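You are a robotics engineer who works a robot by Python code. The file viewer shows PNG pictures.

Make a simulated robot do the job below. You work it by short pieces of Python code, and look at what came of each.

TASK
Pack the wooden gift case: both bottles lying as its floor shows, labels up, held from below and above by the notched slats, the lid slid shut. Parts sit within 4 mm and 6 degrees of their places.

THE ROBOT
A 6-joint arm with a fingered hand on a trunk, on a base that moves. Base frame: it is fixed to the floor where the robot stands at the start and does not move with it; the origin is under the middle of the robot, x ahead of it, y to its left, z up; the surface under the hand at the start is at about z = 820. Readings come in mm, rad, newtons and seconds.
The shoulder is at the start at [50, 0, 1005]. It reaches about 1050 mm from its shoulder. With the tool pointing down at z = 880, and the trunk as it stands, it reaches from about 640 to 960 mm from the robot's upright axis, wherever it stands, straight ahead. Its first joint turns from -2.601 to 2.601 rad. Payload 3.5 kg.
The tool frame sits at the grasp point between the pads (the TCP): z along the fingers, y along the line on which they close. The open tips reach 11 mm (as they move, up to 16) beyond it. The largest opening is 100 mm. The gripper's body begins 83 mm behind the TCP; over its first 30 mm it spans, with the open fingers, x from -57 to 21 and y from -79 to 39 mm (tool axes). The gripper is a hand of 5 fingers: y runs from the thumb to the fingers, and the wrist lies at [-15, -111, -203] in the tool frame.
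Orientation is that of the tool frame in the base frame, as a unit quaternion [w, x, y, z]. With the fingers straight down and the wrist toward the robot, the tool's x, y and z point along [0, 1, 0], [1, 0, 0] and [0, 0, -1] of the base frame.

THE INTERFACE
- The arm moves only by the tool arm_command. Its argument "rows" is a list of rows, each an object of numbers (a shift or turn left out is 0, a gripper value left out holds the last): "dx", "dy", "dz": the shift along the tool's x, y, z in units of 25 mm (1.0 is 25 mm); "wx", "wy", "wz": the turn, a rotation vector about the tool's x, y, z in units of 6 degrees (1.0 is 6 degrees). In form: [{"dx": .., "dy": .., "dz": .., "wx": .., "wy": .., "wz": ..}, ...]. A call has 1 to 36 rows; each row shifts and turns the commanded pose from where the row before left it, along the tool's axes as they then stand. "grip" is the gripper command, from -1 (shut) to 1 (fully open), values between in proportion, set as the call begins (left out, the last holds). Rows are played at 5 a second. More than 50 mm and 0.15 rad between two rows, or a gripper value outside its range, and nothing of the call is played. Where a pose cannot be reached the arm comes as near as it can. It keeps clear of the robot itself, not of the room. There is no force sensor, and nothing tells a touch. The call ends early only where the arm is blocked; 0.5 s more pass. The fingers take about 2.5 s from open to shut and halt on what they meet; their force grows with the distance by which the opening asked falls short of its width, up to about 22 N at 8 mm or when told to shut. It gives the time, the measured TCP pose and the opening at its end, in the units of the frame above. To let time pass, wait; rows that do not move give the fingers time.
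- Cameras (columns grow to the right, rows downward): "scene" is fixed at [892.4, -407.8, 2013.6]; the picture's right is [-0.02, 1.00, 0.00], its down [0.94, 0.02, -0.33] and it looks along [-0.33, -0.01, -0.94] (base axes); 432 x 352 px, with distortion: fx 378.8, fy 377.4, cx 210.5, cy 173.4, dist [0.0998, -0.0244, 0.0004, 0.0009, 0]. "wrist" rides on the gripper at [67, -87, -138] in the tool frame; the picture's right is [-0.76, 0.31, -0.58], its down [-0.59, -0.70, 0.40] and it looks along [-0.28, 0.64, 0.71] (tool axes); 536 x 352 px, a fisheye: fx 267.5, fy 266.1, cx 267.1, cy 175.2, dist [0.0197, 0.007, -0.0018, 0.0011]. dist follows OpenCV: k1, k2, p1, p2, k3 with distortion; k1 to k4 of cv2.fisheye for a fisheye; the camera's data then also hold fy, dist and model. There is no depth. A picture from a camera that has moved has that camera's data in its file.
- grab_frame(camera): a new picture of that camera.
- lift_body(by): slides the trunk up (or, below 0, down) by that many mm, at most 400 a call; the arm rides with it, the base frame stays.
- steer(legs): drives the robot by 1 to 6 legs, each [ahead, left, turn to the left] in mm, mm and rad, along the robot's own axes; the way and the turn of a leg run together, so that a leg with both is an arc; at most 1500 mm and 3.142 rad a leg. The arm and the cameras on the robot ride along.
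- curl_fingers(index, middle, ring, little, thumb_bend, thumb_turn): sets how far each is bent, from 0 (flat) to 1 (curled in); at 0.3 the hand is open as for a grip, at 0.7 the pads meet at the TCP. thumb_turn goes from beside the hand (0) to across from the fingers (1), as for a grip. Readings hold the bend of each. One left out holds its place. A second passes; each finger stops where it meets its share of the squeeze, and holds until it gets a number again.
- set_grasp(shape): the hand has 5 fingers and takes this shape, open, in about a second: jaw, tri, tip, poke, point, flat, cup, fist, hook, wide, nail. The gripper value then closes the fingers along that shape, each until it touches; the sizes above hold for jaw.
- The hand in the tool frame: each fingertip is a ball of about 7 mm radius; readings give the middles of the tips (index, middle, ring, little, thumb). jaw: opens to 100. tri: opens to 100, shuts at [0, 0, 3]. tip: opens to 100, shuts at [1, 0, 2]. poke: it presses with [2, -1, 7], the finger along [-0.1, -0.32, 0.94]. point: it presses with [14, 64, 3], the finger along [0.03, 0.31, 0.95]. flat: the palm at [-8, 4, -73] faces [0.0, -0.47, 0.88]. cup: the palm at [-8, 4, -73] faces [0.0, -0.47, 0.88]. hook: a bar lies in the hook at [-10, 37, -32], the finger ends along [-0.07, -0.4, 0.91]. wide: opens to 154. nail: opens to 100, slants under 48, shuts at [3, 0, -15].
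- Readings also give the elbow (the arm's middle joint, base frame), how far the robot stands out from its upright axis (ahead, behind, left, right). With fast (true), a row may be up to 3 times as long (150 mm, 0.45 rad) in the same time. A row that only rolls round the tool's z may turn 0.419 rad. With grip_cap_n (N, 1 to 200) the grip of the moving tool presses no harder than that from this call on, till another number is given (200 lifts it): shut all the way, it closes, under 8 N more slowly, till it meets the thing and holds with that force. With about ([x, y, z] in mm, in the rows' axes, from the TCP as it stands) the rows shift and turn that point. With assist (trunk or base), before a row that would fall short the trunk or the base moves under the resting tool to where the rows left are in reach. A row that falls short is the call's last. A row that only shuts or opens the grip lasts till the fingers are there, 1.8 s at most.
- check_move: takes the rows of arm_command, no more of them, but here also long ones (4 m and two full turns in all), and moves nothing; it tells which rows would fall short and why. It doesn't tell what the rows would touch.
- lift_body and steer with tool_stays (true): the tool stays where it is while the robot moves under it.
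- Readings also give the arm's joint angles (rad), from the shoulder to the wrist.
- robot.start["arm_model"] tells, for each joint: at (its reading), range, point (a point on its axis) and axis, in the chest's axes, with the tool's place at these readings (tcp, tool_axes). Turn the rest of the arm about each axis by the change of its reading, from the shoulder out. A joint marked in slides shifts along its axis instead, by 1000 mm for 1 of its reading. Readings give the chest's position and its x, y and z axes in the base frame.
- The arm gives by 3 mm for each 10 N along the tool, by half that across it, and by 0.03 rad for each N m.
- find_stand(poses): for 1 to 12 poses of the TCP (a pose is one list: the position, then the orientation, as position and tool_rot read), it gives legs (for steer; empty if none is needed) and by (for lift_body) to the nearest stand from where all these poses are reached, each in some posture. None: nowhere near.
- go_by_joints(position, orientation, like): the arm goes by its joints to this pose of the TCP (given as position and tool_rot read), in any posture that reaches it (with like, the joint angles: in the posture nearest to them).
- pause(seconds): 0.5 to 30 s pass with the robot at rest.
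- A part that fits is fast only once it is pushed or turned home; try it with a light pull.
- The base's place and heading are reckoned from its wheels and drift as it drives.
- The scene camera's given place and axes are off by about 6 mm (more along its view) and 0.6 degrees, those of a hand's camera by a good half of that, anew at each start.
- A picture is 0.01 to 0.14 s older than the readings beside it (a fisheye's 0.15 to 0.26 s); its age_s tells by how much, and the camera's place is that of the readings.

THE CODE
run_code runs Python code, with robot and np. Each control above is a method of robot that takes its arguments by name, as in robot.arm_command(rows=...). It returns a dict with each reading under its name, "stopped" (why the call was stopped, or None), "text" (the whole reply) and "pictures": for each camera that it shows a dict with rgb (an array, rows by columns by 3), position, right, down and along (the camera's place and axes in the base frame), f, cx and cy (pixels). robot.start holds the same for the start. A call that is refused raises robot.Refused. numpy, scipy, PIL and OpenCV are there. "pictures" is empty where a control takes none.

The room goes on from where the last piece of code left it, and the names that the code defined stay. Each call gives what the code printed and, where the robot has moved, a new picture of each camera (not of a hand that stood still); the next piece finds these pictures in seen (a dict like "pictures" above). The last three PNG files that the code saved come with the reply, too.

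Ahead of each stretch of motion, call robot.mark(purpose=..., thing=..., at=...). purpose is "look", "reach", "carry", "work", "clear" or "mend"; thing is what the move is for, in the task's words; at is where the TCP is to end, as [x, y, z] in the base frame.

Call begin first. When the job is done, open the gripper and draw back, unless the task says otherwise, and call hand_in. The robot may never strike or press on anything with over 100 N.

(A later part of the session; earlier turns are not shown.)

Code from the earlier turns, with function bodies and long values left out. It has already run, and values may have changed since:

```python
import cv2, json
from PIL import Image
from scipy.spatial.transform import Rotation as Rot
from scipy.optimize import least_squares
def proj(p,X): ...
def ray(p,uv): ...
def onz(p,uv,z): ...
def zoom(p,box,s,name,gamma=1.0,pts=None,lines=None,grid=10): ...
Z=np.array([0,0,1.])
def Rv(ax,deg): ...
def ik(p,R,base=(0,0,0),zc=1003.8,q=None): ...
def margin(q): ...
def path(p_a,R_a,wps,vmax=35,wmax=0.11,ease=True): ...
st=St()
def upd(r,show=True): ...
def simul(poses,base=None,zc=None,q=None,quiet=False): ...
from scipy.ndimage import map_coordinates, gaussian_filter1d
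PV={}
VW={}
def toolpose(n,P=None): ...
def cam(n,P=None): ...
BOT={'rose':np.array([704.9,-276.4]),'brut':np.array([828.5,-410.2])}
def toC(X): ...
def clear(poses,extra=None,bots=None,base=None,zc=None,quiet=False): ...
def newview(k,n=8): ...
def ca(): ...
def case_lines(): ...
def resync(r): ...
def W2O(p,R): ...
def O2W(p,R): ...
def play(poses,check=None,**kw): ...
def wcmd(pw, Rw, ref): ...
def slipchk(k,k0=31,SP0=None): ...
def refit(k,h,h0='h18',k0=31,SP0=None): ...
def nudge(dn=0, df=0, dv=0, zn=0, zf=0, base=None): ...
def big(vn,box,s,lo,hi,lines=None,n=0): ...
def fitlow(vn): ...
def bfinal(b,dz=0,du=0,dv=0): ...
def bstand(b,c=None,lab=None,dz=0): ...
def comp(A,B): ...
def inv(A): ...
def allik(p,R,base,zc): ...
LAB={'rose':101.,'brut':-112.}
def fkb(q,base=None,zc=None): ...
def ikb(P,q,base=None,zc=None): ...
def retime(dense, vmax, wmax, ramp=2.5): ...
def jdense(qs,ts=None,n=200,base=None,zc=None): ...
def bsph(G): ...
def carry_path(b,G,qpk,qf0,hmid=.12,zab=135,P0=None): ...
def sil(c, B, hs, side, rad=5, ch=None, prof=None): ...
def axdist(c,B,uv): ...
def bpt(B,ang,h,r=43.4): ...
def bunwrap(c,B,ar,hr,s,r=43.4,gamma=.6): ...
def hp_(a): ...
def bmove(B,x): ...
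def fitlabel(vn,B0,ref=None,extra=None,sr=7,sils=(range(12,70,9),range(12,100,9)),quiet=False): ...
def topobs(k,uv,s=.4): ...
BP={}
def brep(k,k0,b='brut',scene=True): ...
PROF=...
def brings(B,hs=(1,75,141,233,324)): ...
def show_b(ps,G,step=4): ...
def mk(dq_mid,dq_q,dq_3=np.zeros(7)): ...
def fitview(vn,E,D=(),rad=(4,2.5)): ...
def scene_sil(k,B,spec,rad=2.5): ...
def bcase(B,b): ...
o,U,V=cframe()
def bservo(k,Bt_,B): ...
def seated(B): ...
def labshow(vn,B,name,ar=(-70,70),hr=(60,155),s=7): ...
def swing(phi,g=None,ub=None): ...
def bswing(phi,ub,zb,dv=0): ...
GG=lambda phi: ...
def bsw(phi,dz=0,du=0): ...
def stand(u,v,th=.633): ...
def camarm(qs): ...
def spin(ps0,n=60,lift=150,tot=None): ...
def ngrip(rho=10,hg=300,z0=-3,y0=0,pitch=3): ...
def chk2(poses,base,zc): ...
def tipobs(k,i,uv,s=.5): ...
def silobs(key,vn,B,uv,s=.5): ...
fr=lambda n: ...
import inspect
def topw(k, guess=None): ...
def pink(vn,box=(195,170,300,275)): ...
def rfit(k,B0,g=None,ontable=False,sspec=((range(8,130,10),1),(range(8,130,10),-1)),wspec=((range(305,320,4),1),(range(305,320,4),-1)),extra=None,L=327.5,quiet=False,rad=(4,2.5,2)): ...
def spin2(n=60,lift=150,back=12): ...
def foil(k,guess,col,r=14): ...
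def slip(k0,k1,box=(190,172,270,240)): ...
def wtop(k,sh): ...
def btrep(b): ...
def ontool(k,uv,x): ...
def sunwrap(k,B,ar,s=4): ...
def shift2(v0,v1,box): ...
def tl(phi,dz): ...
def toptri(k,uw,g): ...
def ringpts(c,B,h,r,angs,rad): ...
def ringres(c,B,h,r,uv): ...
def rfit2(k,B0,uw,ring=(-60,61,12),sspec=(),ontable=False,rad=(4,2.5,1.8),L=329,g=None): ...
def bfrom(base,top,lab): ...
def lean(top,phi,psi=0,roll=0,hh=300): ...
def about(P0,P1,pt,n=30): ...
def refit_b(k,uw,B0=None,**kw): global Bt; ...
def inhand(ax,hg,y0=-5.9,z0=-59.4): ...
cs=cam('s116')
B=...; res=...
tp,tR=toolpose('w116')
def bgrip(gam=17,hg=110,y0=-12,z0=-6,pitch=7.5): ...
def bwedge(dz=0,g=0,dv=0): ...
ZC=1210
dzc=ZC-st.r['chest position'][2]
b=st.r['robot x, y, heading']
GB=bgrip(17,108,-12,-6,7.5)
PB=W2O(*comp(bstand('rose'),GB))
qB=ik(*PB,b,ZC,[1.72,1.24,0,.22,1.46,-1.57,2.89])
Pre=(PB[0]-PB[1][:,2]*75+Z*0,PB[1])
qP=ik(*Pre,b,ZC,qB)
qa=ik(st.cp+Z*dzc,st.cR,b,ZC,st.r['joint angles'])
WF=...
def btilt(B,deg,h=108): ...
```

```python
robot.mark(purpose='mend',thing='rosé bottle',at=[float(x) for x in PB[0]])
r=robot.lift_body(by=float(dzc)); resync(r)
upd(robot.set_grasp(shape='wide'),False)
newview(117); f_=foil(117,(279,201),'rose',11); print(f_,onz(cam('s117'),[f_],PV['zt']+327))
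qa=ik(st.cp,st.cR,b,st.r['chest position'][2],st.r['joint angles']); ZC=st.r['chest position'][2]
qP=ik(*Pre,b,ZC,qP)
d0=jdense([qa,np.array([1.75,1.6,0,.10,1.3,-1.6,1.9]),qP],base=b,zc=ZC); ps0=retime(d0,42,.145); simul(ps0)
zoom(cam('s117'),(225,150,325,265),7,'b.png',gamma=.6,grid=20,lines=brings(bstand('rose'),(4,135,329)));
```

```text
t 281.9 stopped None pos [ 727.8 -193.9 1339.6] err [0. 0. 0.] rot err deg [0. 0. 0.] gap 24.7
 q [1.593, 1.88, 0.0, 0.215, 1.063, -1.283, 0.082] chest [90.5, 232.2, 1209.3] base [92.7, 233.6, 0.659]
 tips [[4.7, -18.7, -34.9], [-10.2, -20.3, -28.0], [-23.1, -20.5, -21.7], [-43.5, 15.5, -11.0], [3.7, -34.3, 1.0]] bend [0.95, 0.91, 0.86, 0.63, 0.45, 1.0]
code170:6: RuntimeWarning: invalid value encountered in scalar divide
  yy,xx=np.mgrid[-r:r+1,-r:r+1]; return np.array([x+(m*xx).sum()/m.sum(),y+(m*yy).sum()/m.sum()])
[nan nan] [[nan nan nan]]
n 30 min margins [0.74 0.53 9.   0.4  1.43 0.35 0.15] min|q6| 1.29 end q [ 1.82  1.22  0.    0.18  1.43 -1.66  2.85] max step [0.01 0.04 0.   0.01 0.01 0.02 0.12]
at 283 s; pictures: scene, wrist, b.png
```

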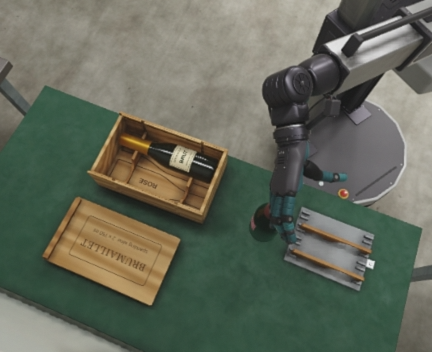

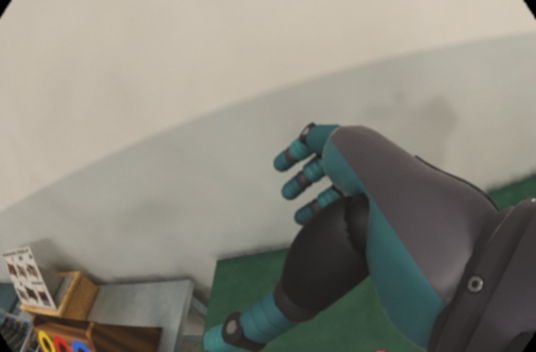

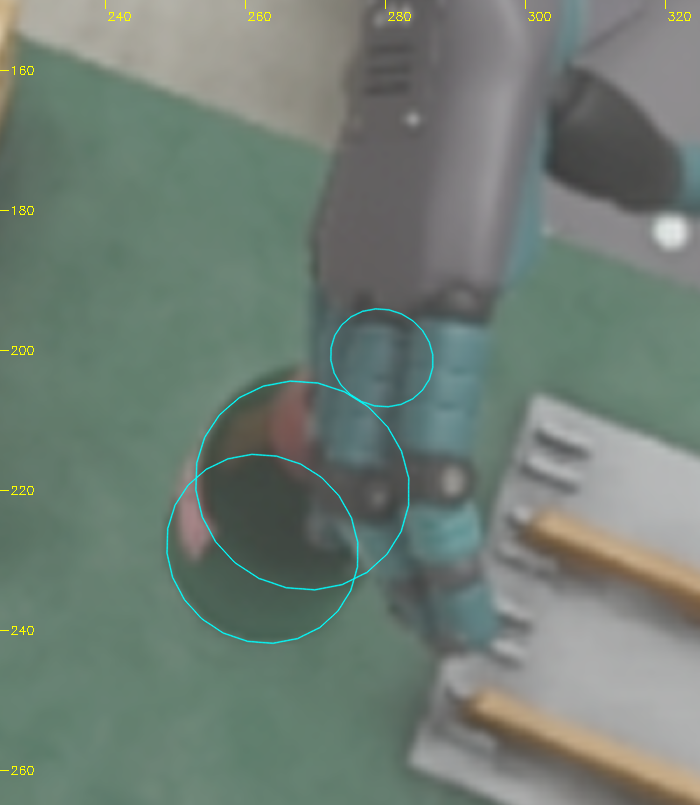

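```python
robot.mark(purpose='reach',thing='rosé bottle',at=[float(x) for x in PB[0]])
r=play(ps0)
newview(118); f_=foil(118,(279,201),'rose',11); s1=onz(cam('s118'),[f_],PV['zt']+327)[0][:2]; print(f_,s1+[1.4,-1.4],BOT['rose'])
zoom(cam('w118'),(0,0,536,352),2.2,'a.png',0.7,lines=brings(bstand('rose'),(4,75,141,215,329))+case_lines(),grid=50)
labshow('w118',bstand('rose'),'b.png',s=5);
```

```text
t 289.4 stopped None pos [ 588.7 -218.2  935.9] err [-1.94  0.6  -1.45] rot err deg [ 0.07  0.21 -0.12] gap 153.9
 q [1.82, 1.215, 0.0, 0.182, 1.426, -1.649, 2.854] chest [90.1, 232.2, 1209.3] base [92.7, 233.6, 0.659]
 tips [[5.8, 81.7, -19.8], [-10.4, 83.3, -15.8], [-26.5, 84.5, -20.3], [-46.4, 75.3, -43.5], [-0.2, -85.2, -14.1]] bend [0.11, 0.13, 0.1, 0.0, 0.0, 1.0]
[279.93 200.72] [ 656.04 -255.14] [ 655.95 -255.21]
at 289 s; pictures: scene, wrist, a.png, b.png
```

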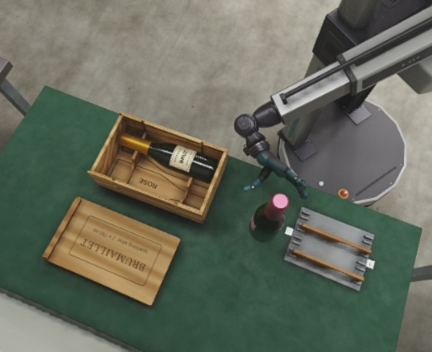

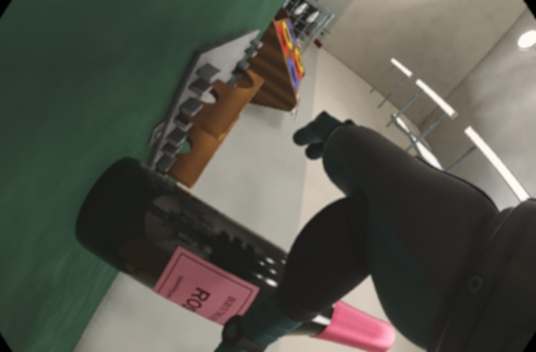

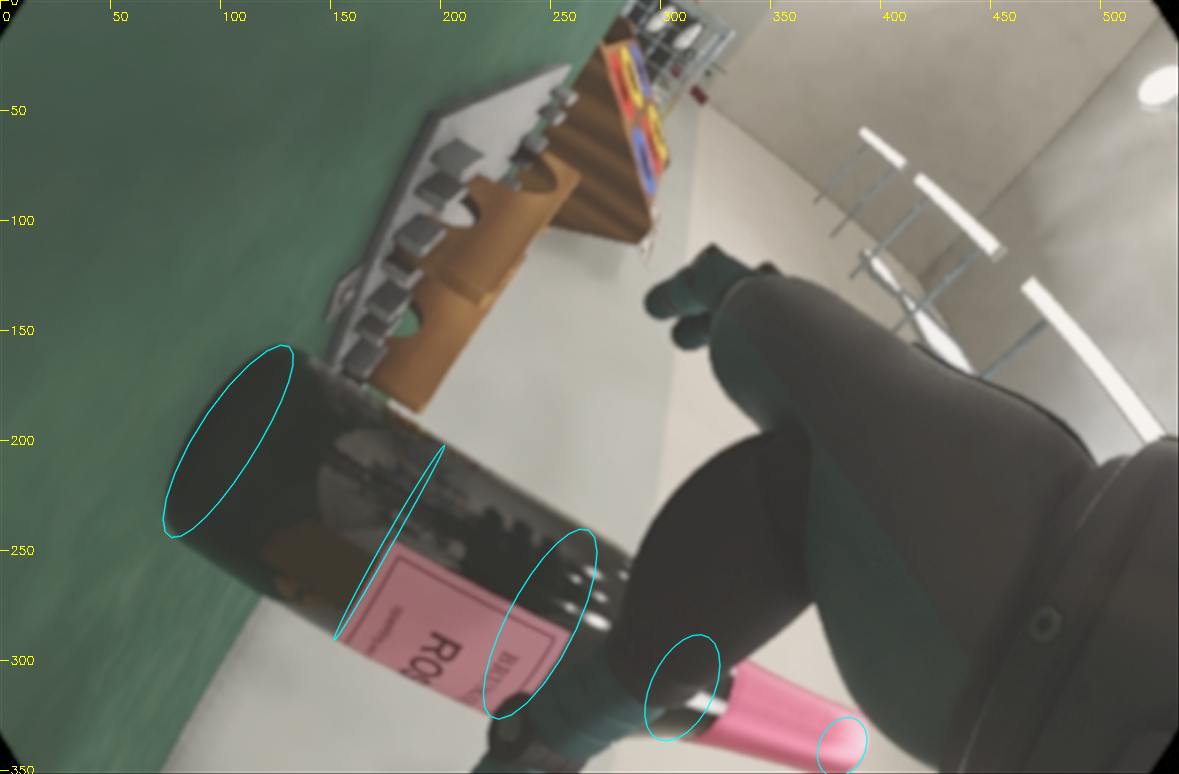

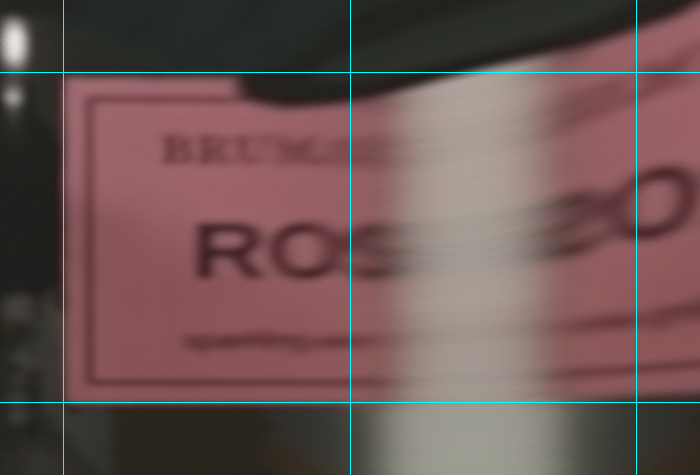

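```python
LAB['rose']=244.5
c=cam('w118'); B=bstand('rose'); dd=[]
for sd in (1,-1):
    uv=sil(c,B,range(60,135,10),sd,rad=4); h,rr=axdist(c,B,uv); dd.append(np.median(np.abs(rr)-np.interp(h,*PROF.T))); print(sd,h.round(0),rr.round(1))
e1=c['position'][:2]-BOT['rose']; e1/=np.linalg.norm(e1); e2=np.array([-e1[1],e1[0]]); lat=(dd[0]-dd[1])/2; print('lateral',lat)
BOT['rose']=BOT['rose']+lat*e2*.8
GB=bgrip(17,106,-12.5,-6,7.5); PN=wcmd(*comp(bstand('rose'),GB),'w118'); print(PN[0]-st.cp)
zt_,yt_=PN[1][:,2],PN[1][:,1]
ps=path(st.cp,st.cR,[(PN[0]-zt_*30-yt_*5,PN[1]),(PN[0]-zt_*8-yt_*2,PN[1]),PN],14,.04); simul(ps)
play(ps,grip=.58)
newview(119)
zoom(cam('w119'),(0,0,536,352),2.2,'a.png',0.7,lines=brings(bstand('rose'),(4,75,141,215,329)),grid=50)
zoom(cam('s119'),(225,170,325,265),8,'b.png',gamma=.6,grid=20,lines=brings(bstand('rose'),(106,)),pts=toolpose('w119')[0]+np.array(st.r['fingertips'])@toolpose('w119')[1].T);
c=cam('w119'); B=bstand('rose'); dd=[]
for sd in (1,-1):
    uv=sil(c,B,range(20,100,10),sd,rad=6); h,rr=axdist(c,B,uv); print(sd,h.round(0),rr.round(1))
print(comp(inv(toolpose('w119')),bstand('rose'))[0])
```

```text
1 [ 60.  70.  80.  90. 100. 110. 120. 130.] [41.4 41.4 42.4 42.5 42.4 42.3 42.5 42.3]
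-1 [ 60.  70.  80.  90. 100. 110. 120. 130.] [-44.3 -44.  -44.1 -43.8 -43.7 -43.5 -43.4 -43.3]
lateral -0.7373801388352152
[ 75.1   -7.07 -10.62]
n 8 min margins [0.75 0.55 9.   0.43 1.39 0.36 0.14] min|q6| 1.56 end q [ 1.72  1.22  0.    0.22  1.47 -1.56  2.87] max step [0.02 0.   0.   0.01 0.01 0.02 0.  ]
t 291.5 stopped None pos [ 666.  -226.4  926.2] err [ 0.26 -0.52 -0.52] rot err deg [ 0.2   0.4  -0.19] gap 121.6
 q [1.719, 1.222, 0.0, 0.222, 1.464, -1.55, 2.875] chest [90.3, 232.1, 1209.3] base [92.7, 233.6, 0.659]
 tips [[5.4, 66.1, -7.3], [-11.2, 68.4, -2.8], [-26.4, 68.3, -6.5], [-44.2, 63.9, -27.6], [0.3, -69.2, -2.2]] bend [0.24, 0.24, 0.23, 0.16, 0.0, 1.0]
1 [20. 30. 40. 50. 60. 70. 80. 90.] [42.2 42.3 42.2 41.5 41.7 41.8 42.8 42.8]
-1 [20. 30. 40. 50. 60. 70. 80. 90.] [-42.6 -42.8 -44.8 -44.2 -44.  -44.  -44.  -44.1]
[106.02 -12.51   7.1 ]
at 291 s; pictures: scene, wrist, a.png, b.png
```

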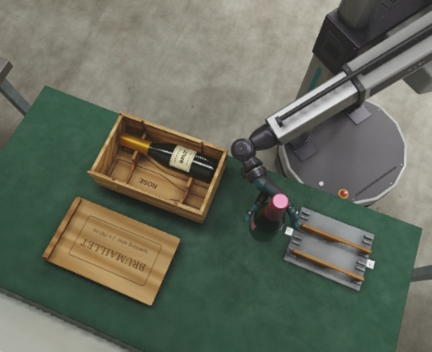

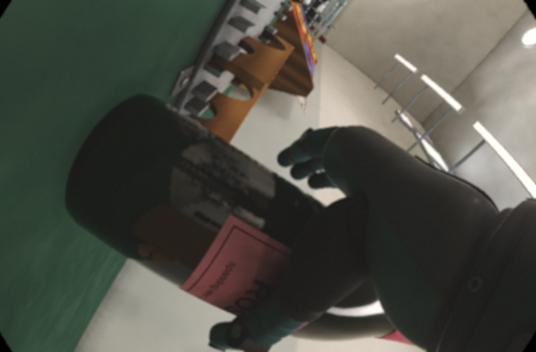

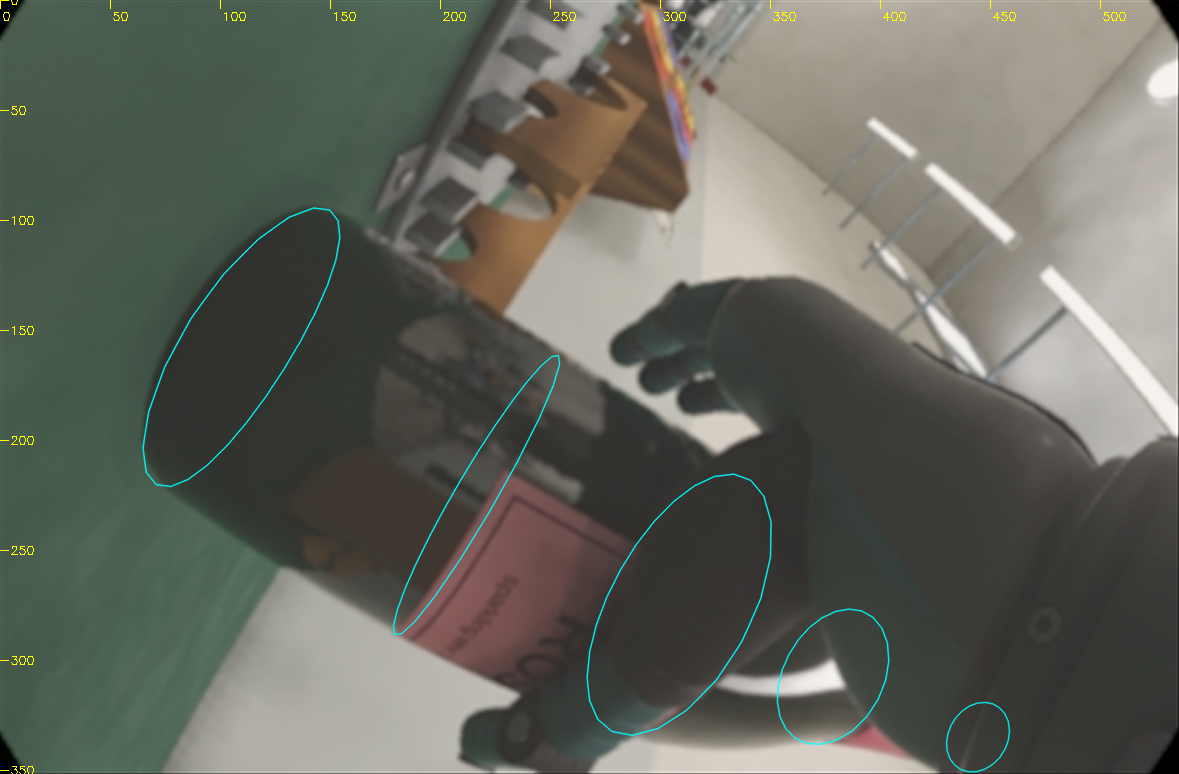

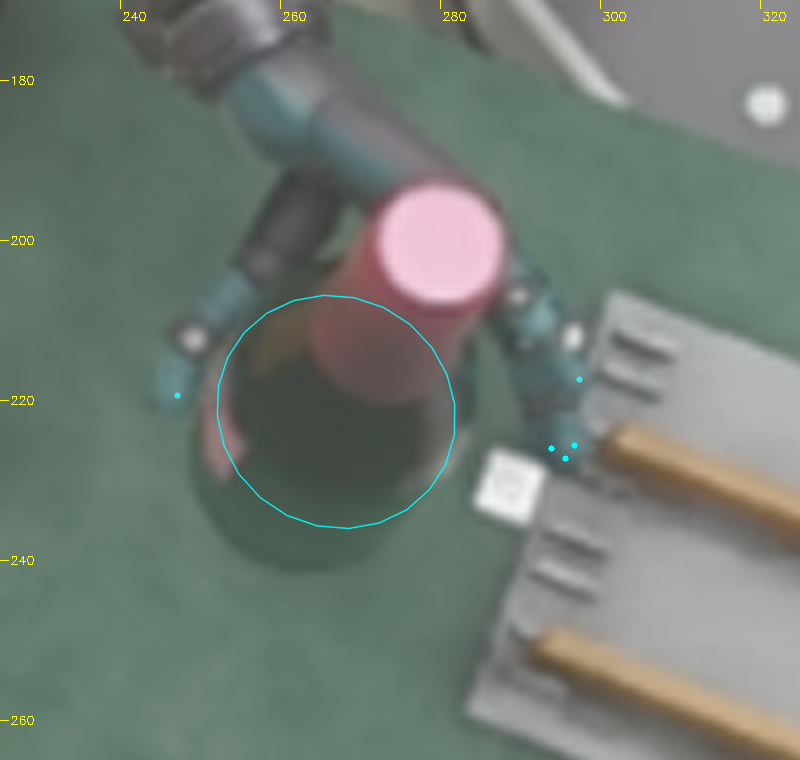

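```python
upd(robot.curl_fingers(index=.42,middle=.43,ring=.43,little=.43,thumb_bend=.22,thumb_turn=1))
upd(robot.curl_fingers(index=.55,middle=.55,ring=.465,little=.465,thumb_bend=.5,thumb_turn=1))
upd(robot.pause(seconds=.6))
newview(120)
robot.mark(purpose='carry',thing='rosé bottle',at=[float(x) for x in W2O(*comp(bwedge(),GB))[0]])
r=play(path(st.cp,st.cR,[(st.cp+17*Z,st.cR)],4,.05),check=False,force=True)
newview(121)
def lshift(k0,k1,box=(195,205,265,285),m=25):
    x0,y0,x1,y1=box
    a=pink('w%d'%k0,box).astype(np.float32); b=pink('w%d'%k1,(x0-m,y0-m,x1+m,y1+m)).astype(np.float32)
    a=cv2.resize(a,None,fx=8,fy=8,interpolation=cv2.INTER_CUBIC); b=cv2.resize(b,None,fx=8,fy=8,interpolation=cv2.INTER_CUBIC)
    _,q,_,l=cv2.minMaxLoc(cv2.matchTemplate(b,a,cv2.TM_CCOEFF_NORMED)); print('label shift px',k0,k1,np.array(l)/8-m,round(q,3))
lshift(120,121)
a=zoom(cam('w120'),(40,70,340,352),2.2,'a.png',gamma=.7,grid=20); b=zoom(cam('w121'),(40,70,340,352),2.2,'a.png',gamma=.7,grid=20)
Image.fromarray(np.hstack([a,b])).save('a.png')
```

```text
t 292.8 stopped None pos [ 664.5 -225.9  927.4] err [-1.24 -0.02  0.68] rot err deg [ 0.04  0.41 -0.18] gap 92.4
 q [1.719, 1.223, 0.0, 0.222, 1.461, -1.55, 2.875] chest [90.2, 231.9, 1209.3] base [92.7, 233.6, 0.659]
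 tips [[6.7, 46.8, 1.9], [-10.4, 40.2, 4.8], [-27.1, 42.2, -0.5], [-44.5, 44.7, -16.6], [12.8, -59.6, 1.8]] bend [0.38, 0.43, 0.42, 0.39, 0.25, 0.91]
t 293.9 stopped None pos [ 665.4 -225.3  927.4] err [-0.34  0.58  0.68] rot err deg [-0.06  0.09 -0.09] gap 81.4
 q [1.719, 1.222, 0.0, 0.222, 1.464, -1.552, 2.868] chest [90.4, 232.2, 1209.3] base [92.7, 233.6, 0.659]
 tips [[7.3, 36.6, 4.3], [-12.2, 34.9, 4.9], [-27.4, 37.7, 0.3], [-43.1, 37.6, -14.9], [9.6, -58.4, 1.6]] bend [0.46, 0.47, 0.46, 0.47, 0.32, 0.93]
t 294.5 stopped None pos [ 665.4 -225.2  927.4] err [-0.34  0.68  0.68] rot err deg [-0.23  0.1  -0.24] gap 81.4
 q [1.719, 1.222, 0.0, 0.222, 1.464, -1.55, 2.868] chest [90.5, 232.2, 1209.3] base [92.7, 233.6, 0.659]
 tips [[7.3, 36.6, 4.3], [-12.2, 34.9, 4.9], [-27.4, 37.7, 0.3], [-43.1, 37.6, -14.9], [9.6, -58.4, 1.6]] bend [0.46, 0.47, 0.46, 0.47, 0.32, 0.93]
t 296.5 stopped None pos [ 665.4 -226.3  944.6] err [-0.34 -0.42  0.88] rot err deg [ 0.49 -0.1  -0.21] gap 81.4
 q [1.721, 1.243, 0.0, 0.216, 1.47, -1.557, 2.896] chest [92.3, 230.8, 1209.4] base [92.7, 233.6, 0.659]
 tips [[8.7, 38.0, 4.4], [-12.2, 34.9, 4.9], [-27.4, 37.7, 0.3], [-42.9, 38.8, -13.9], [16.1, -57.3, 2.0]] bend [0.46, 0.47, 0.46, 0.45, 0.33, 0.91]
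label shift px 120 121 [ -9.38 -11.5 ] 0.953
at 297 s; pictures: scene, wrist, a.png
```

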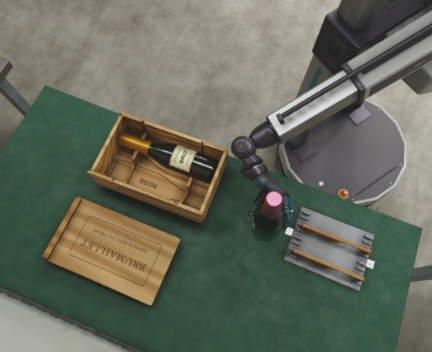

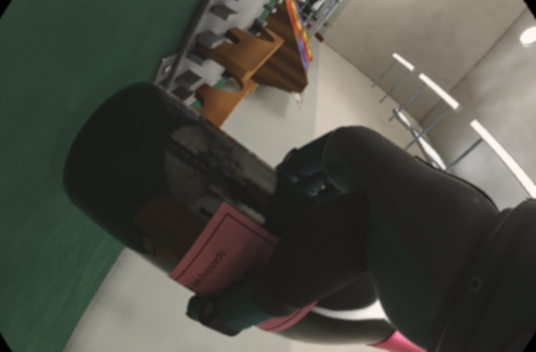

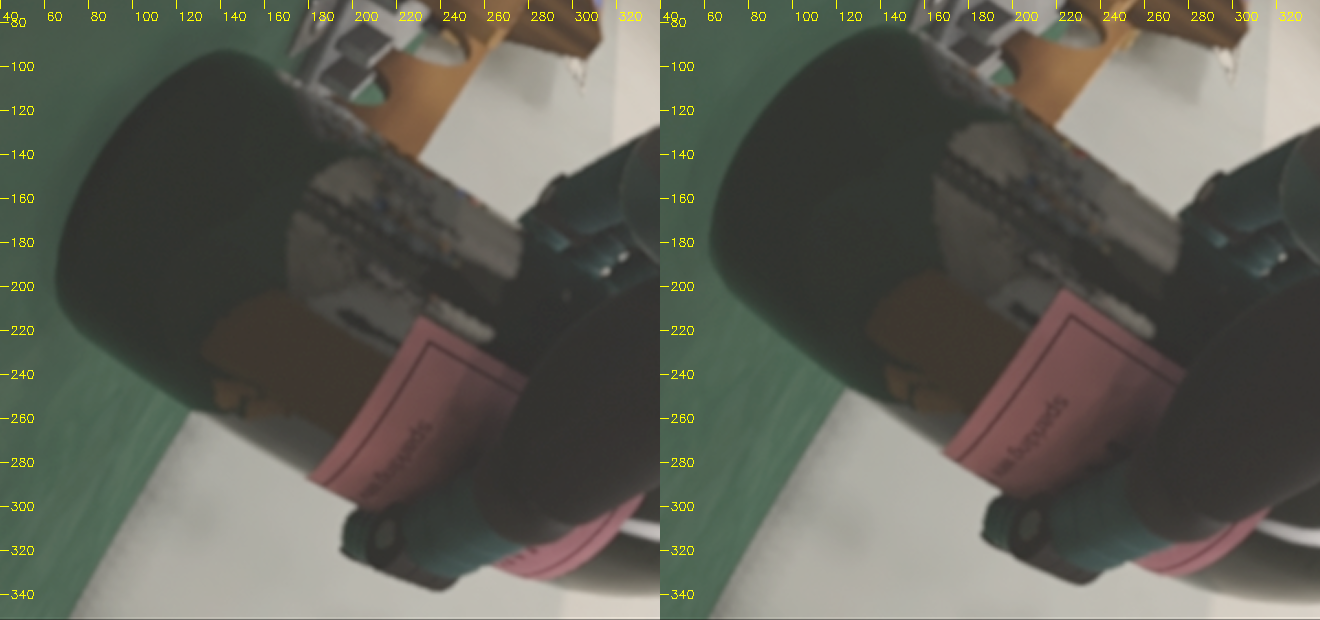

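```python
def labedges(c,B,rad):
    im=c['rgb'].astype(float); pk=(im[...,0]-im[...,1])/(im.sum(2)+30); out=[]
    for kind,pts in (('h',[(a,75) for a in range(-50,-5,7)]),('a',[(-57.3,h) for h in range(79,100,4)])):
        for a,h in pts:
            q=proj(c,np.array([bpt(B,a+d*(kind=='h'),h+d*(kind=='a')*.7) for d in (-2,0,2)])); t=q[2]-q[0]; n=np.array([-t[1],t[0]])/np.linalg.norm(t)
            off=np.arange(-rad-2,rad+2.01,.125); pp=q[:,None,:]+off[None,:,None]*n
            pr=map_coordinates(im[...,0],[pp[...,1],pp[...,0]],order=1).mean(0); m=np.abs(gaussian_filter1d(pr,6,order=1,mode='nearest')); m[np.abs(off)>rad]=0
            pr2=map_coordinates(pk,[pp[...,1],pp[...,0]],order=1).mean(0); m2=np.abs(gaussian_filter1d(pr2,8,order=1,mode='nearest')); m2[np.abs(off)>rad]=0; j=m2.argmax(); m[np.abs(off-off[j])>1.5]=0; i=m.argmax()
            if abs(off[i])<rad-.2: out.append((kind,q[1]+off[i]*n))
    return out
def oncyl(c,B,uv,r=43.4):
    d=ray(c,uv)@B[1]; o=(c['position']-B[0])@B[1]; A=(d[:,:2]**2).sum(1); b_=d[:,:2]@o[:2]; disc=np.maximum(b_**2-A*(o[:2]@o[:2]-r*r),0); X=o+((-b_-np.sqrt(disc))/A)[:,None]*d
    return np.degrees(np.arctan2(X[:,1],X[:,0])),X[:,2]
def wfit(k,B0,rad=(14,6,3),hs=range(14,76,8),scene=True):
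    c=cam('w%d'%k); B=B0; cs=cam('s%d'%k)
    uvf=foil(k,proj(cs,B[0]+329*B[1][:,2])[0],'rose',13) if scene else None
    for rr in rad:
        S=[sil(c,B,hs,sd,rad=rr) for sd in (1,-1)]; E=labedges(c,B,rr); EH=np.array([e[1] for e in E if e[0]=='h']); EA=np.array([e[1] for e in E if e[0]=='a'])
        def f(x):
            Bx=bmove(B,x); r=[]
            for uv in S:
                if len(uv): h,d=axdist(c,Bx,uv); r.append((np.abs(d)-42.9)/.6)
            if len(EH): r.append((oncyl(c,Bx,EH)[1]-74.5)/.5)
            if len(EA): r.append((oncyl(c,Bx,EA)[0]+57.3)/.7)
            if uvf is not None and np.isfinite(uvf).all(): r.append((proj(cs,Bx[0]+329*Bx[1][:,2])[0]-uvf-[-.3,.5])/.6)
            r.append(x/10); return np.concatenate(r)
        res=least_squares(f,np.zeros(6),loss='soft_l1'); B=bmove(B,res.x)
    a=B[1][:,2]; n=B[1][:,0]
    print(k,[len(s) for s in S],len(EH),len(EA),'rms',np.sqrt(np.mean(res.fun**2)).round(2),'case',toC(B[0]),'lean u,v',np.degrees([a@U,a@V]).round(1),'label toward +v',np.degrees(np.arcsin(n@V)).round(1))
    return B
B119=wfit(119,bstand('rose')); B120=wfit(120,B119); B121=wfit(121,(B120[0]+Z*11,B120[1]))
for k,B in ((119,B119),(120,B120),(121,B121)): print(comp(inv(toolpose('w%d'%k)),B))
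zoom(cam('w121'),(0,40,440,352),2.6,'a.png',0.7,lines=brings(B121,(4,75,141,215,329)),grid=50);
```

```text
119 [8, 7] 7 6 rms 0.55 case [365.5   58.82  -0.85] lean u,v [ 0.1 -0.3] label toward +v -3.9
120 [8, 8] 7 6 rms 0.7 case [365.34  57.44  -0.6 ] lean u,v [ 0.2 -0. ] label toward +v -3.9
121 [8, 8] 7 6 rms 0.6 case [372.4   53.25  11.43] lean u,v [-3.9  1.4] label toward +v -4.1
(array([106.74, -11.6 ,   8.11]), array([[ 0.03, -0.13, -0.99],
       [-0.97, -0.25,  0.  ],
       [-0.25,  0.96, -0.14]]))
(array([106.89, -11.21,   6.72]), array([[ 0.03, -0.12, -0.99],
       [-0.97, -0.25,  0.  ],
       [-0.25,  0.96, -0.13]]))
(array([112.34,  -4.35,   4.57]), array([[ 0.09, -0.1 , -0.99],
       [-0.96, -0.26, -0.06],
       [-0.25,  0.96, -0.12]]))
at 297 s; pictures: a.png
```

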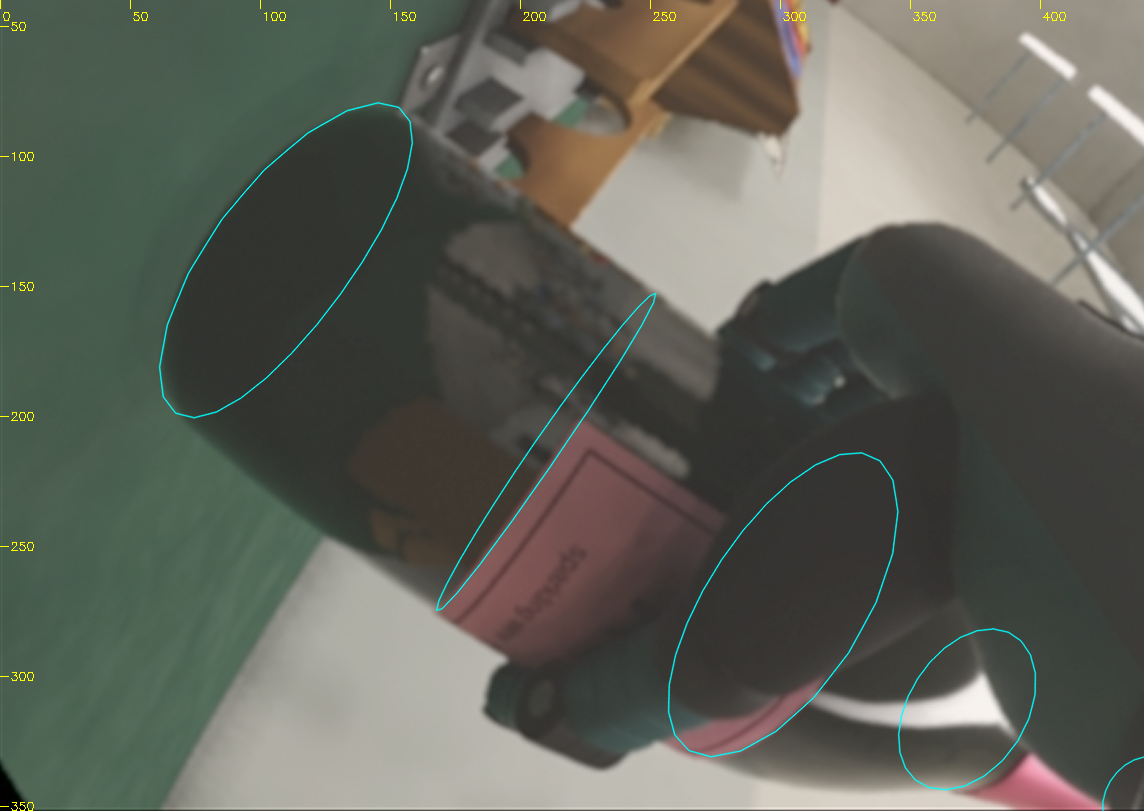

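```python
Bt=comp(inv(toolpose('w121')),B121)
play([(st.cp+Z*14,st.cR)],check=False)
newview(122); lshift(121,122,(190,195,255,275))
B122=wfit(122,comp(toolpose('w122'),Bt),rad=(6,3)); print(comp(inv(toolpose('w122')),B122))
```

```text
t 297.1 stopped None pos [ 664.  -228.   958.2] err [-1.74 -2.12  0.48] rot err deg [ 0.27  0.24 -0.11] gap 81.6
 q [1.721, 1.265, 0.0, 0.213, 1.464, -1.559, 2.916] chest [92.3, 230.8, 1209.4] base [92.7, 233.6, 0.659]
 tips [[9.1, 38.4, 3.5], [-11.2, 33.5, 5.4], [-27.4, 37.7, 0.3], [-42.9, 38.8, -13.9], [14.9, -57.7, 1.7]] bend [0.45, 0.48, 0.46, 0.45, 0.34, 0.91]
label shift px 121 122 [-15.12 -12.62] 0.94
122 [8, 8] 7 6 rms 0.77 case [374.09  53.44  29.06] lean u,v [-5.5  1.5] label toward +v -4.2
(array([108.3 ,  -0.89,   5.28]), array([[ 0.13, -0.1 , -0.99],
       [-0.96, -0.26, -0.1 ],
       [-0.24,  0.96, -0.12]]))
at 297 s; pictures: scene, wrist
```

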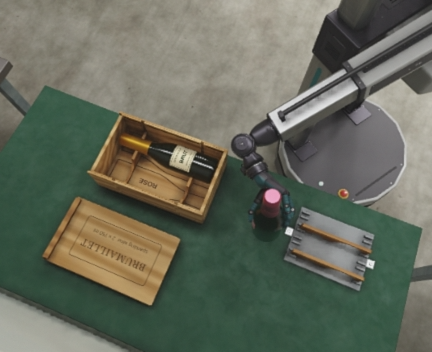

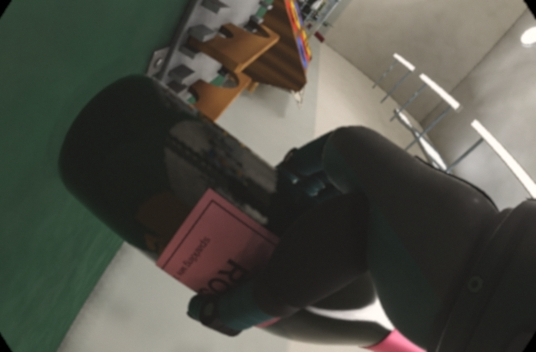

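```python
Bg=comp(toolpose('w122'),(Bt[0]+[9.5,2,0],Bt[1]))
B122=wfit(122,Bg,rad=(5,3)); Bt=comp(inv(toolpose('w122')),B122); print(Bt)
low=toC(B122[0])[2]; print(low)
robot.mark(purpose='mend',thing='rosé bottle',at=[float(x) for x in st.cp-Z*31])
play(path(st.cp,st.cR,[(st.cp-Z*(low+3),st.cR)],4.5,.05),check=False,force=True)
upd(robot.curl_fingers(index=.36,middle=.37,ring=.37,little=.37,thumb_bend=.03,thumb_turn=1))
newview(123); f_=foil(123,(281,200),'rose',13); s1=onz(cam('s123'),[f_],PV['zt']+327)[0][:2]; print(f_,s1+[1.4,-1.4])
B123=wfit(123,bstand('rose',s1+[1.4,-1.4],LAB['rose']+1.5),rad=(8,4,3)); print(comp(inv(toolpose('w123')),B123))
zoom(cam('w123'),(0,40,440,352),2.6,'a.png',0.7,lines=brings(B123,(4,75,141,215,329)),grid=50);
```

```text
122 [8, 8] 7 6 rms 0.53 case [375.49  53.76  18.4 ] lean u,v [-5.7  0.9] label toward +v -3.8
(array([118.8 ,   0.39,   7.26]), array([[ 0.13, -0.11, -0.99],
       [-0.96, -0.25, -0.1 ],
       [-0.24,  0.96, -0.14]]))
18.39726523138029
t 298.8 stopped None pos [ 666.5 -224.5  939. ] err [0.76 1.38 2.67] rot err deg [ 0.04  0.41 -0.18] gap 81.4
 q [1.717, 1.239, 0.0, 0.218, 1.463, -1.552, 2.89] chest [92.0, 231.9, 1209.8] base [92.7, 233.6, 0.659]
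 tips [[7.7, 39.6, 2.6], [-12.2, 35.5, 4.6], [-27.4, 37.7, 0.3], [-42.9, 38.8, -13.9], [8.0, -56.9, 2.1]] bend [0.45, 0.46, 0.46, 0.45, 0.34, 0.95]
t 299.9 stopped None pos [ 666.7 -225.5  938.2] err [0.96 0.38 1.87] rot err deg [ 0.19  0.33 -0.19] gap 101.4
 q [1.719, 1.236, 0.0, 0.22, 1.464, -1.552, 2.887] chest [91.7, 231.5, 1209.7] base [92.7, 233.5, 0.659]
 tips [[6.7, 48.8, 1.7], [-11.7, 49.3, 4.4], [-27.1, 48.9, -0.5], [-42.9, 46.7, -17.0], [-0.8, -67.0, -0.6]] bend [0.37, 0.37, 0.37, 0.38, 0.0, 0.98]
[281.96 201.39] [ 657.54 -250.46]
123 [8, 8] 7 6 rms 0.58 case [371.88  58.37  -0.5 ] lean u,v [-0.1 -0.2] label toward +v -3.7
(array([116.8 ,  -5.14,   9.62]), array([[ 0.03, -0.13, -0.99],
       [-0.97, -0.25, -0.  ],
       [-0.25,  0.96, -0.14]]))
at 300 s; pictures: scene, wrist, a.png
```

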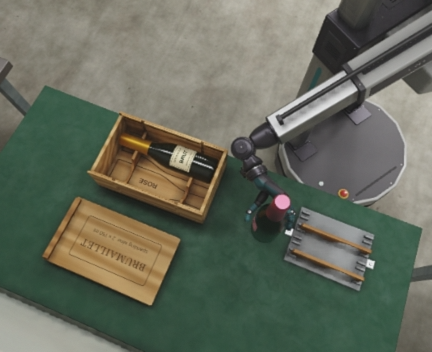

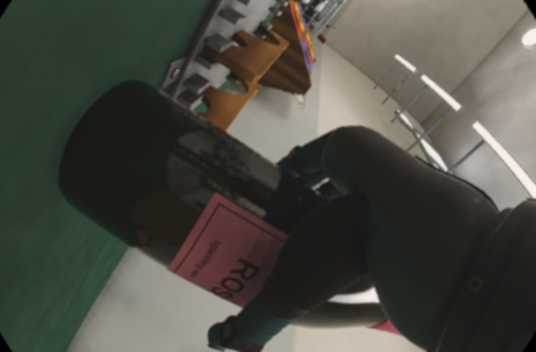

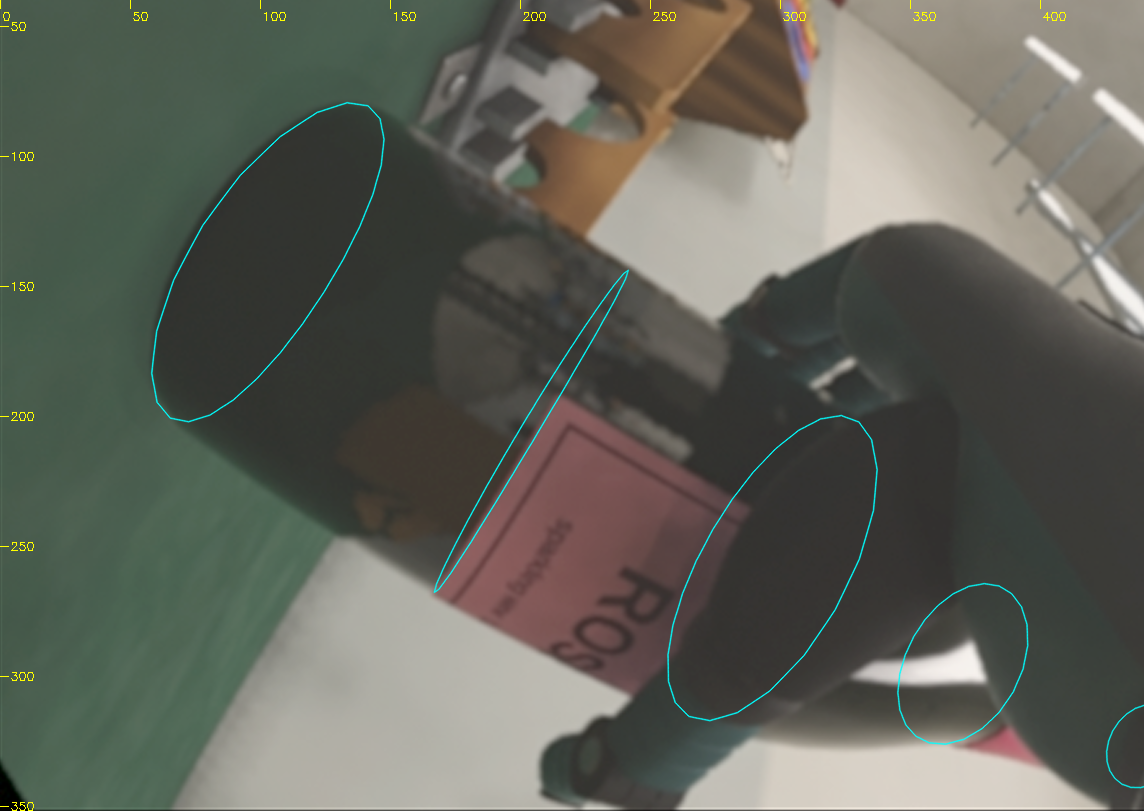

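```python
Bs=(np.r_[B123[0][:2],PV['zt']-.5],bstand('rose',lab=ca()+270-3.7)[1])
GB=bgrip(15,103,-11.5,-7,7.5); PN=wcmd(*comp(Bs,GB),'w123'); print(PN[0]-st.cp)
play(path(st.cp,st.cR,[PN],6,.03),check=False)
upd(robot.curl_fingers(index=.62,middle=.62,ring=.62,little=.58,thumb_bend=.55,thumb_turn=1))
upd(robot.pause(seconds=.7))
newview(124)
B124=wfit(124,Bs,rad=(8,4,3)); Bt=comp(inv(toolpose('w124')),B124); print(Bt)
GB=inv(Bt); g0=B124[0]+103*B124[1][:,2]
def tiltp(phi,lift,s):
    f=np.radians(phi); zc=103*np.cos(f)+41*np.sin(f)
    Bx=lean(np.r_[g0[:2],PV['zt']-.5+zc+lift]-U*15*s,phi,0,-3.7*(1-s),103); return Bx
S=np.linspace(0,1,40)
d=[wcmd(*comp(tiltp(38*s,np.interp(s,[0,.12,.6,1],[0,3,6,14]),s),GB),'w124') for s in S]
print(d[0][0]-st.cp,np.degrees(Rot.from_matrix(d[0][1]@st.cR.T).as_rotvec()))
ps=retime([(st.cp,st.cR)]+d[1:],10,.06); qs=simul(ps)
BF=np.array([[6,38,4,7.5],[-11,36,5,7.5],[-28,38,0,7.5],[-43,38,-14,7.5],[0,-58,2,8],[8,42,-35,10],[-11,48,-33,10],[-28,42,-35,10],[0,-60,-20,11],[0,-45,-52,13],[10,36,-78,12]],float)
clear([O2W(*p) for p in ps],BF,bots={})
```

```text
[  1.68   6.32 -14.96]
t 301.2 stopped None pos [ 668.4 -219.6  922.4] err [ 0.98 -0.05  1.03] rot err deg [ 0.19  0.35 -0.12] gap 100.1
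 q [1.712, 1.213, 0.0, 0.223, 1.464, -1.552, 2.864] chest [91.7, 231.5, 1209.7] base [92.7, 233.6, 0.659]
 tips [[6.1, 48.0, 1.9], [-11.7, 49.3, 4.4], [-27.1, 48.9, -0.5], [-42.9, 46.7, -17.0], [-0.8, -67.0, -0.6]] bend [0.36, 0.37, 0.37, 0.38, 0.0, 0.98]
t 302.5 stopped None pos [ 667.3 -220.4  920.1] err [-0.12 -0.85 -1.27] rot err deg [ 0.75  0.23 -0.07] gap 89.9
 q [1.714, 1.21, 0.0, 0.223, 1.47, -1.559, 2.868] chest [91.8, 231.4, 1209.6] base [92.7, 233.6, 0.659]
 tips [[7.1, 39.2, 4.0], [-11.6, 35.3, 5.5], [-30.4, 34.9, 2.0], [-45.4, 37.1, -14.4], [-4.0, -64.7, 1.4]] bend [0.44, 0.47, 0.47, 0.47, 0.23, 1.0]
t 303.2 stopped None pos [ 667.4 -220.5  920.1] err [-0.02 -0.95 -1.27] rot err deg [ 0.83  0.15 -0.  ] gap 90.6
 q [1.714, 1.21, 0.0, 0.223, 1.471, -1.56, 2.866] chest [90.9, 231.2, 1208.9] base [92.7, 233.6, 0.659]
 tips [[7.1, 39.2, 4.0], [-11.6, 35.3, 5.5], [-30.4, 34.9, 2.0], [-45.4, 37.1, -14.4], [-5.4, -66.1, 1.2]] bend [0.44, 0.47, 0.47, 0.47, 0.23, 1.0]
124 [8, 8] 7 6 rms 0.63 case [370.88  57.94   0.25] lean u,v [ 0.1 -0.1] label toward +v -3.4
(array([ 99.92, -13.21,   6.07]), array([[ 0.02, -0.13, -0.99],
       [-0.97, -0.26,  0.01],
       [-0.26,  0.96, -0.13]]))
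[ 0.06 -0.04 -0.73] [ 0.15  0.02 -0.31]
n 14 min margins [0.85 0.55 9.   0.44 1.4  0.45 0.15] min|q6| 1.34 end q [ 1.67  1.34  0.    0.18  1.   -1.34  2.62] max step [0.01 0.01 0.   0.   0.04 0.02 0.02]
{'hand/case': (9.6, 0, 0), 'hand/table': (29.7, 0, 9), 'arm/case': (51.8, 0, 0), 'held/rack': (47.2, 0, 0)}
at 303 s; pictures: scene, wrist
```

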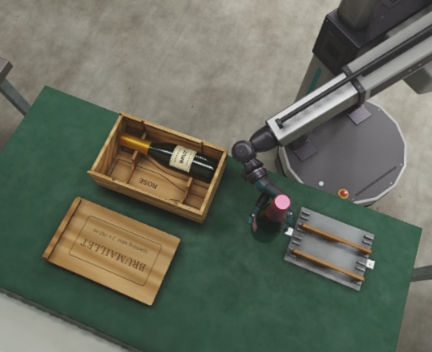

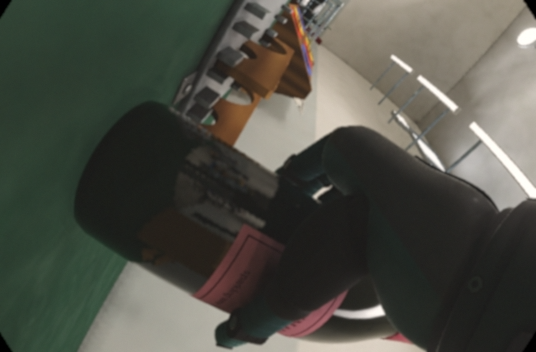

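```python
upd(robot.curl_fingers(index=.33,middle=.34,ring=.34,little=.35,thumb_bend=.15,thumb_turn=1))
Bs=(np.r_[B124[0][:2],PV['zt']-.3],bstand('rose',lab=ca()+270-3.5)[1])
GB=bgrip(15,105,-4.5,-6,7.5); PN=wcmd(*comp(Bs,GB),'w124'); print(PN[0]-st.cp)
play(path(st.cp,st.cR,[PN],5,.03),check=False)
upd(robot.curl_fingers(index=.6,middle=.6,ring=.6,little=.56,thumb_bend=.6,thumb_turn=1))
upd(robot.pause(seconds=.7))
newview(125)
B125=wfit(125,Bs,rad=(8,4,3)); Bt=comp(inv(toolpose('w125')),B125); print(Bt)
for t in st.r['fingertips']:
    x=(np.array(t)-Bt[0])@Bt[1]; print('tip h %.0f r %.1f (surface %.1f)'%(x[2],np.hypot(*x[:2]),np.interp(x[2],*PROF.T)))
zoom(cam('s125'),(225,170,325,265),8,'b.png',gamma=.6,grid=20,lines=brings(B125,(106,)),pts=toolpose('w125')[0]+np.array(st.r['fingertips'])@toolpose('w125')[1].T);
```

```text
t 304.4 stopped None pos [ 667.7 -221.7  921.7] err [ 0.28 -2.15  0.33] rot err deg [ 0.26  0.18 -0.05] gap 99.8
 q [1.714, 1.213, 0.0, 0.223, 1.464, -1.555, 2.862] chest [90.7, 231.2, 1208.9] base [92.7, 233.6, 0.659]
 tips [[5.1, 52.6, 0.8], [-11.7, 51.6, 3.9], [-28.2, 53.1, 0.8], [-43.3, 49.8, -19.4], [2.7, -63.2, 1.5]] bend [0.34, 0.34, 0.34, 0.34, 0.17, 0.97]
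[-1.75 -7.33  3.65]
t 305.6 stopped None pos [ 666.1 -227.   925.7] err [ 0.43 -0.12  0.69] rot err deg [ 0.06 -0.08  0.08] gap 100.9
 q [1.721, 1.222, 0.0, 0.227, 1.457, -1.56, 2.857] chest [90.7, 231.5, 1208.9] base [92.7, 233.6, 0.659]
 tips [[6.5, 52.8, 1.1], [-11.7, 51.6, 3.9], [-26.3, 53.2, 1.5], [-43.3, 49.8, -19.4], [-3.9, -63.1, 1.0]] bend [0.33, 0.34, 0.34, 0.35, 0.14, 0.99]
t 306.8 stopped None pos [ 664.8 -227.   924.6] err [-0.87 -0.12 -0.41] rot err deg [ 0.04 -0.24 -0.08] gap 84.8
 q [1.721, 1.22, 0.0, 0.225, 1.459, -1.56, 2.854] chest [90.8, 231.6, 1208.9] base [92.7, 233.6, 0.659]
 tips [[8.2, 41.0, 2.5], [-12.5, 39.4, 6.5], [-28.9, 39.2, 2.9], [-45.5, 39.5, -13.9], [-2.8, -58.2, 3.8]] bend [0.43, 0.44, 0.44, 0.46, 0.21, 1.0]
t 307.5 stopped None pos [ 664.8 -227.5  924.7] err [-0.87 -0.62 -0.31] rot err deg [ 0.04 -0.24 -0.08] gap 85.0
 q [1.721, 1.22, 0.0, 0.225, 1.461, -1.562, 2.854] chest [90.8, 231.5, 1208.9] base [92.7, 233.6, 0.659]
 tips [[8.0, 42.4, 3.1], [-11.0, 39.2, 6.4], [-28.9, 39.2, 2.9], [-45.5, 39.5, -13.9], [-3.4, -58.1, 3.5]] bend [0.43, 0.44, 0.44, 0.45, 0.21, 1.0]
125 [8, 8] 7 6 rms 0.74 case [366.91  59.7   -0.54] lean u,v [ 0.1 -0. ] label toward +v -2.7
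(array([104.74,  -7.38,   8.05]), array([[ 0.04, -0.12, -0.99],
       [-0.97, -0.24, -0.01],
       [-0.24,  0.96, -0.12]]))
tip h 96 r 51.2 (surface 42.9)
tip h 115 r 49.3 (surface 42.9)
tip h 133 r 49.2 (surface 42.9)
tip h 151 r 48.5 (surface 41.8)
tip h 108 r 50.4 (surface 42.9)
at 307 s; pictures: scene, wrist, b.png
```

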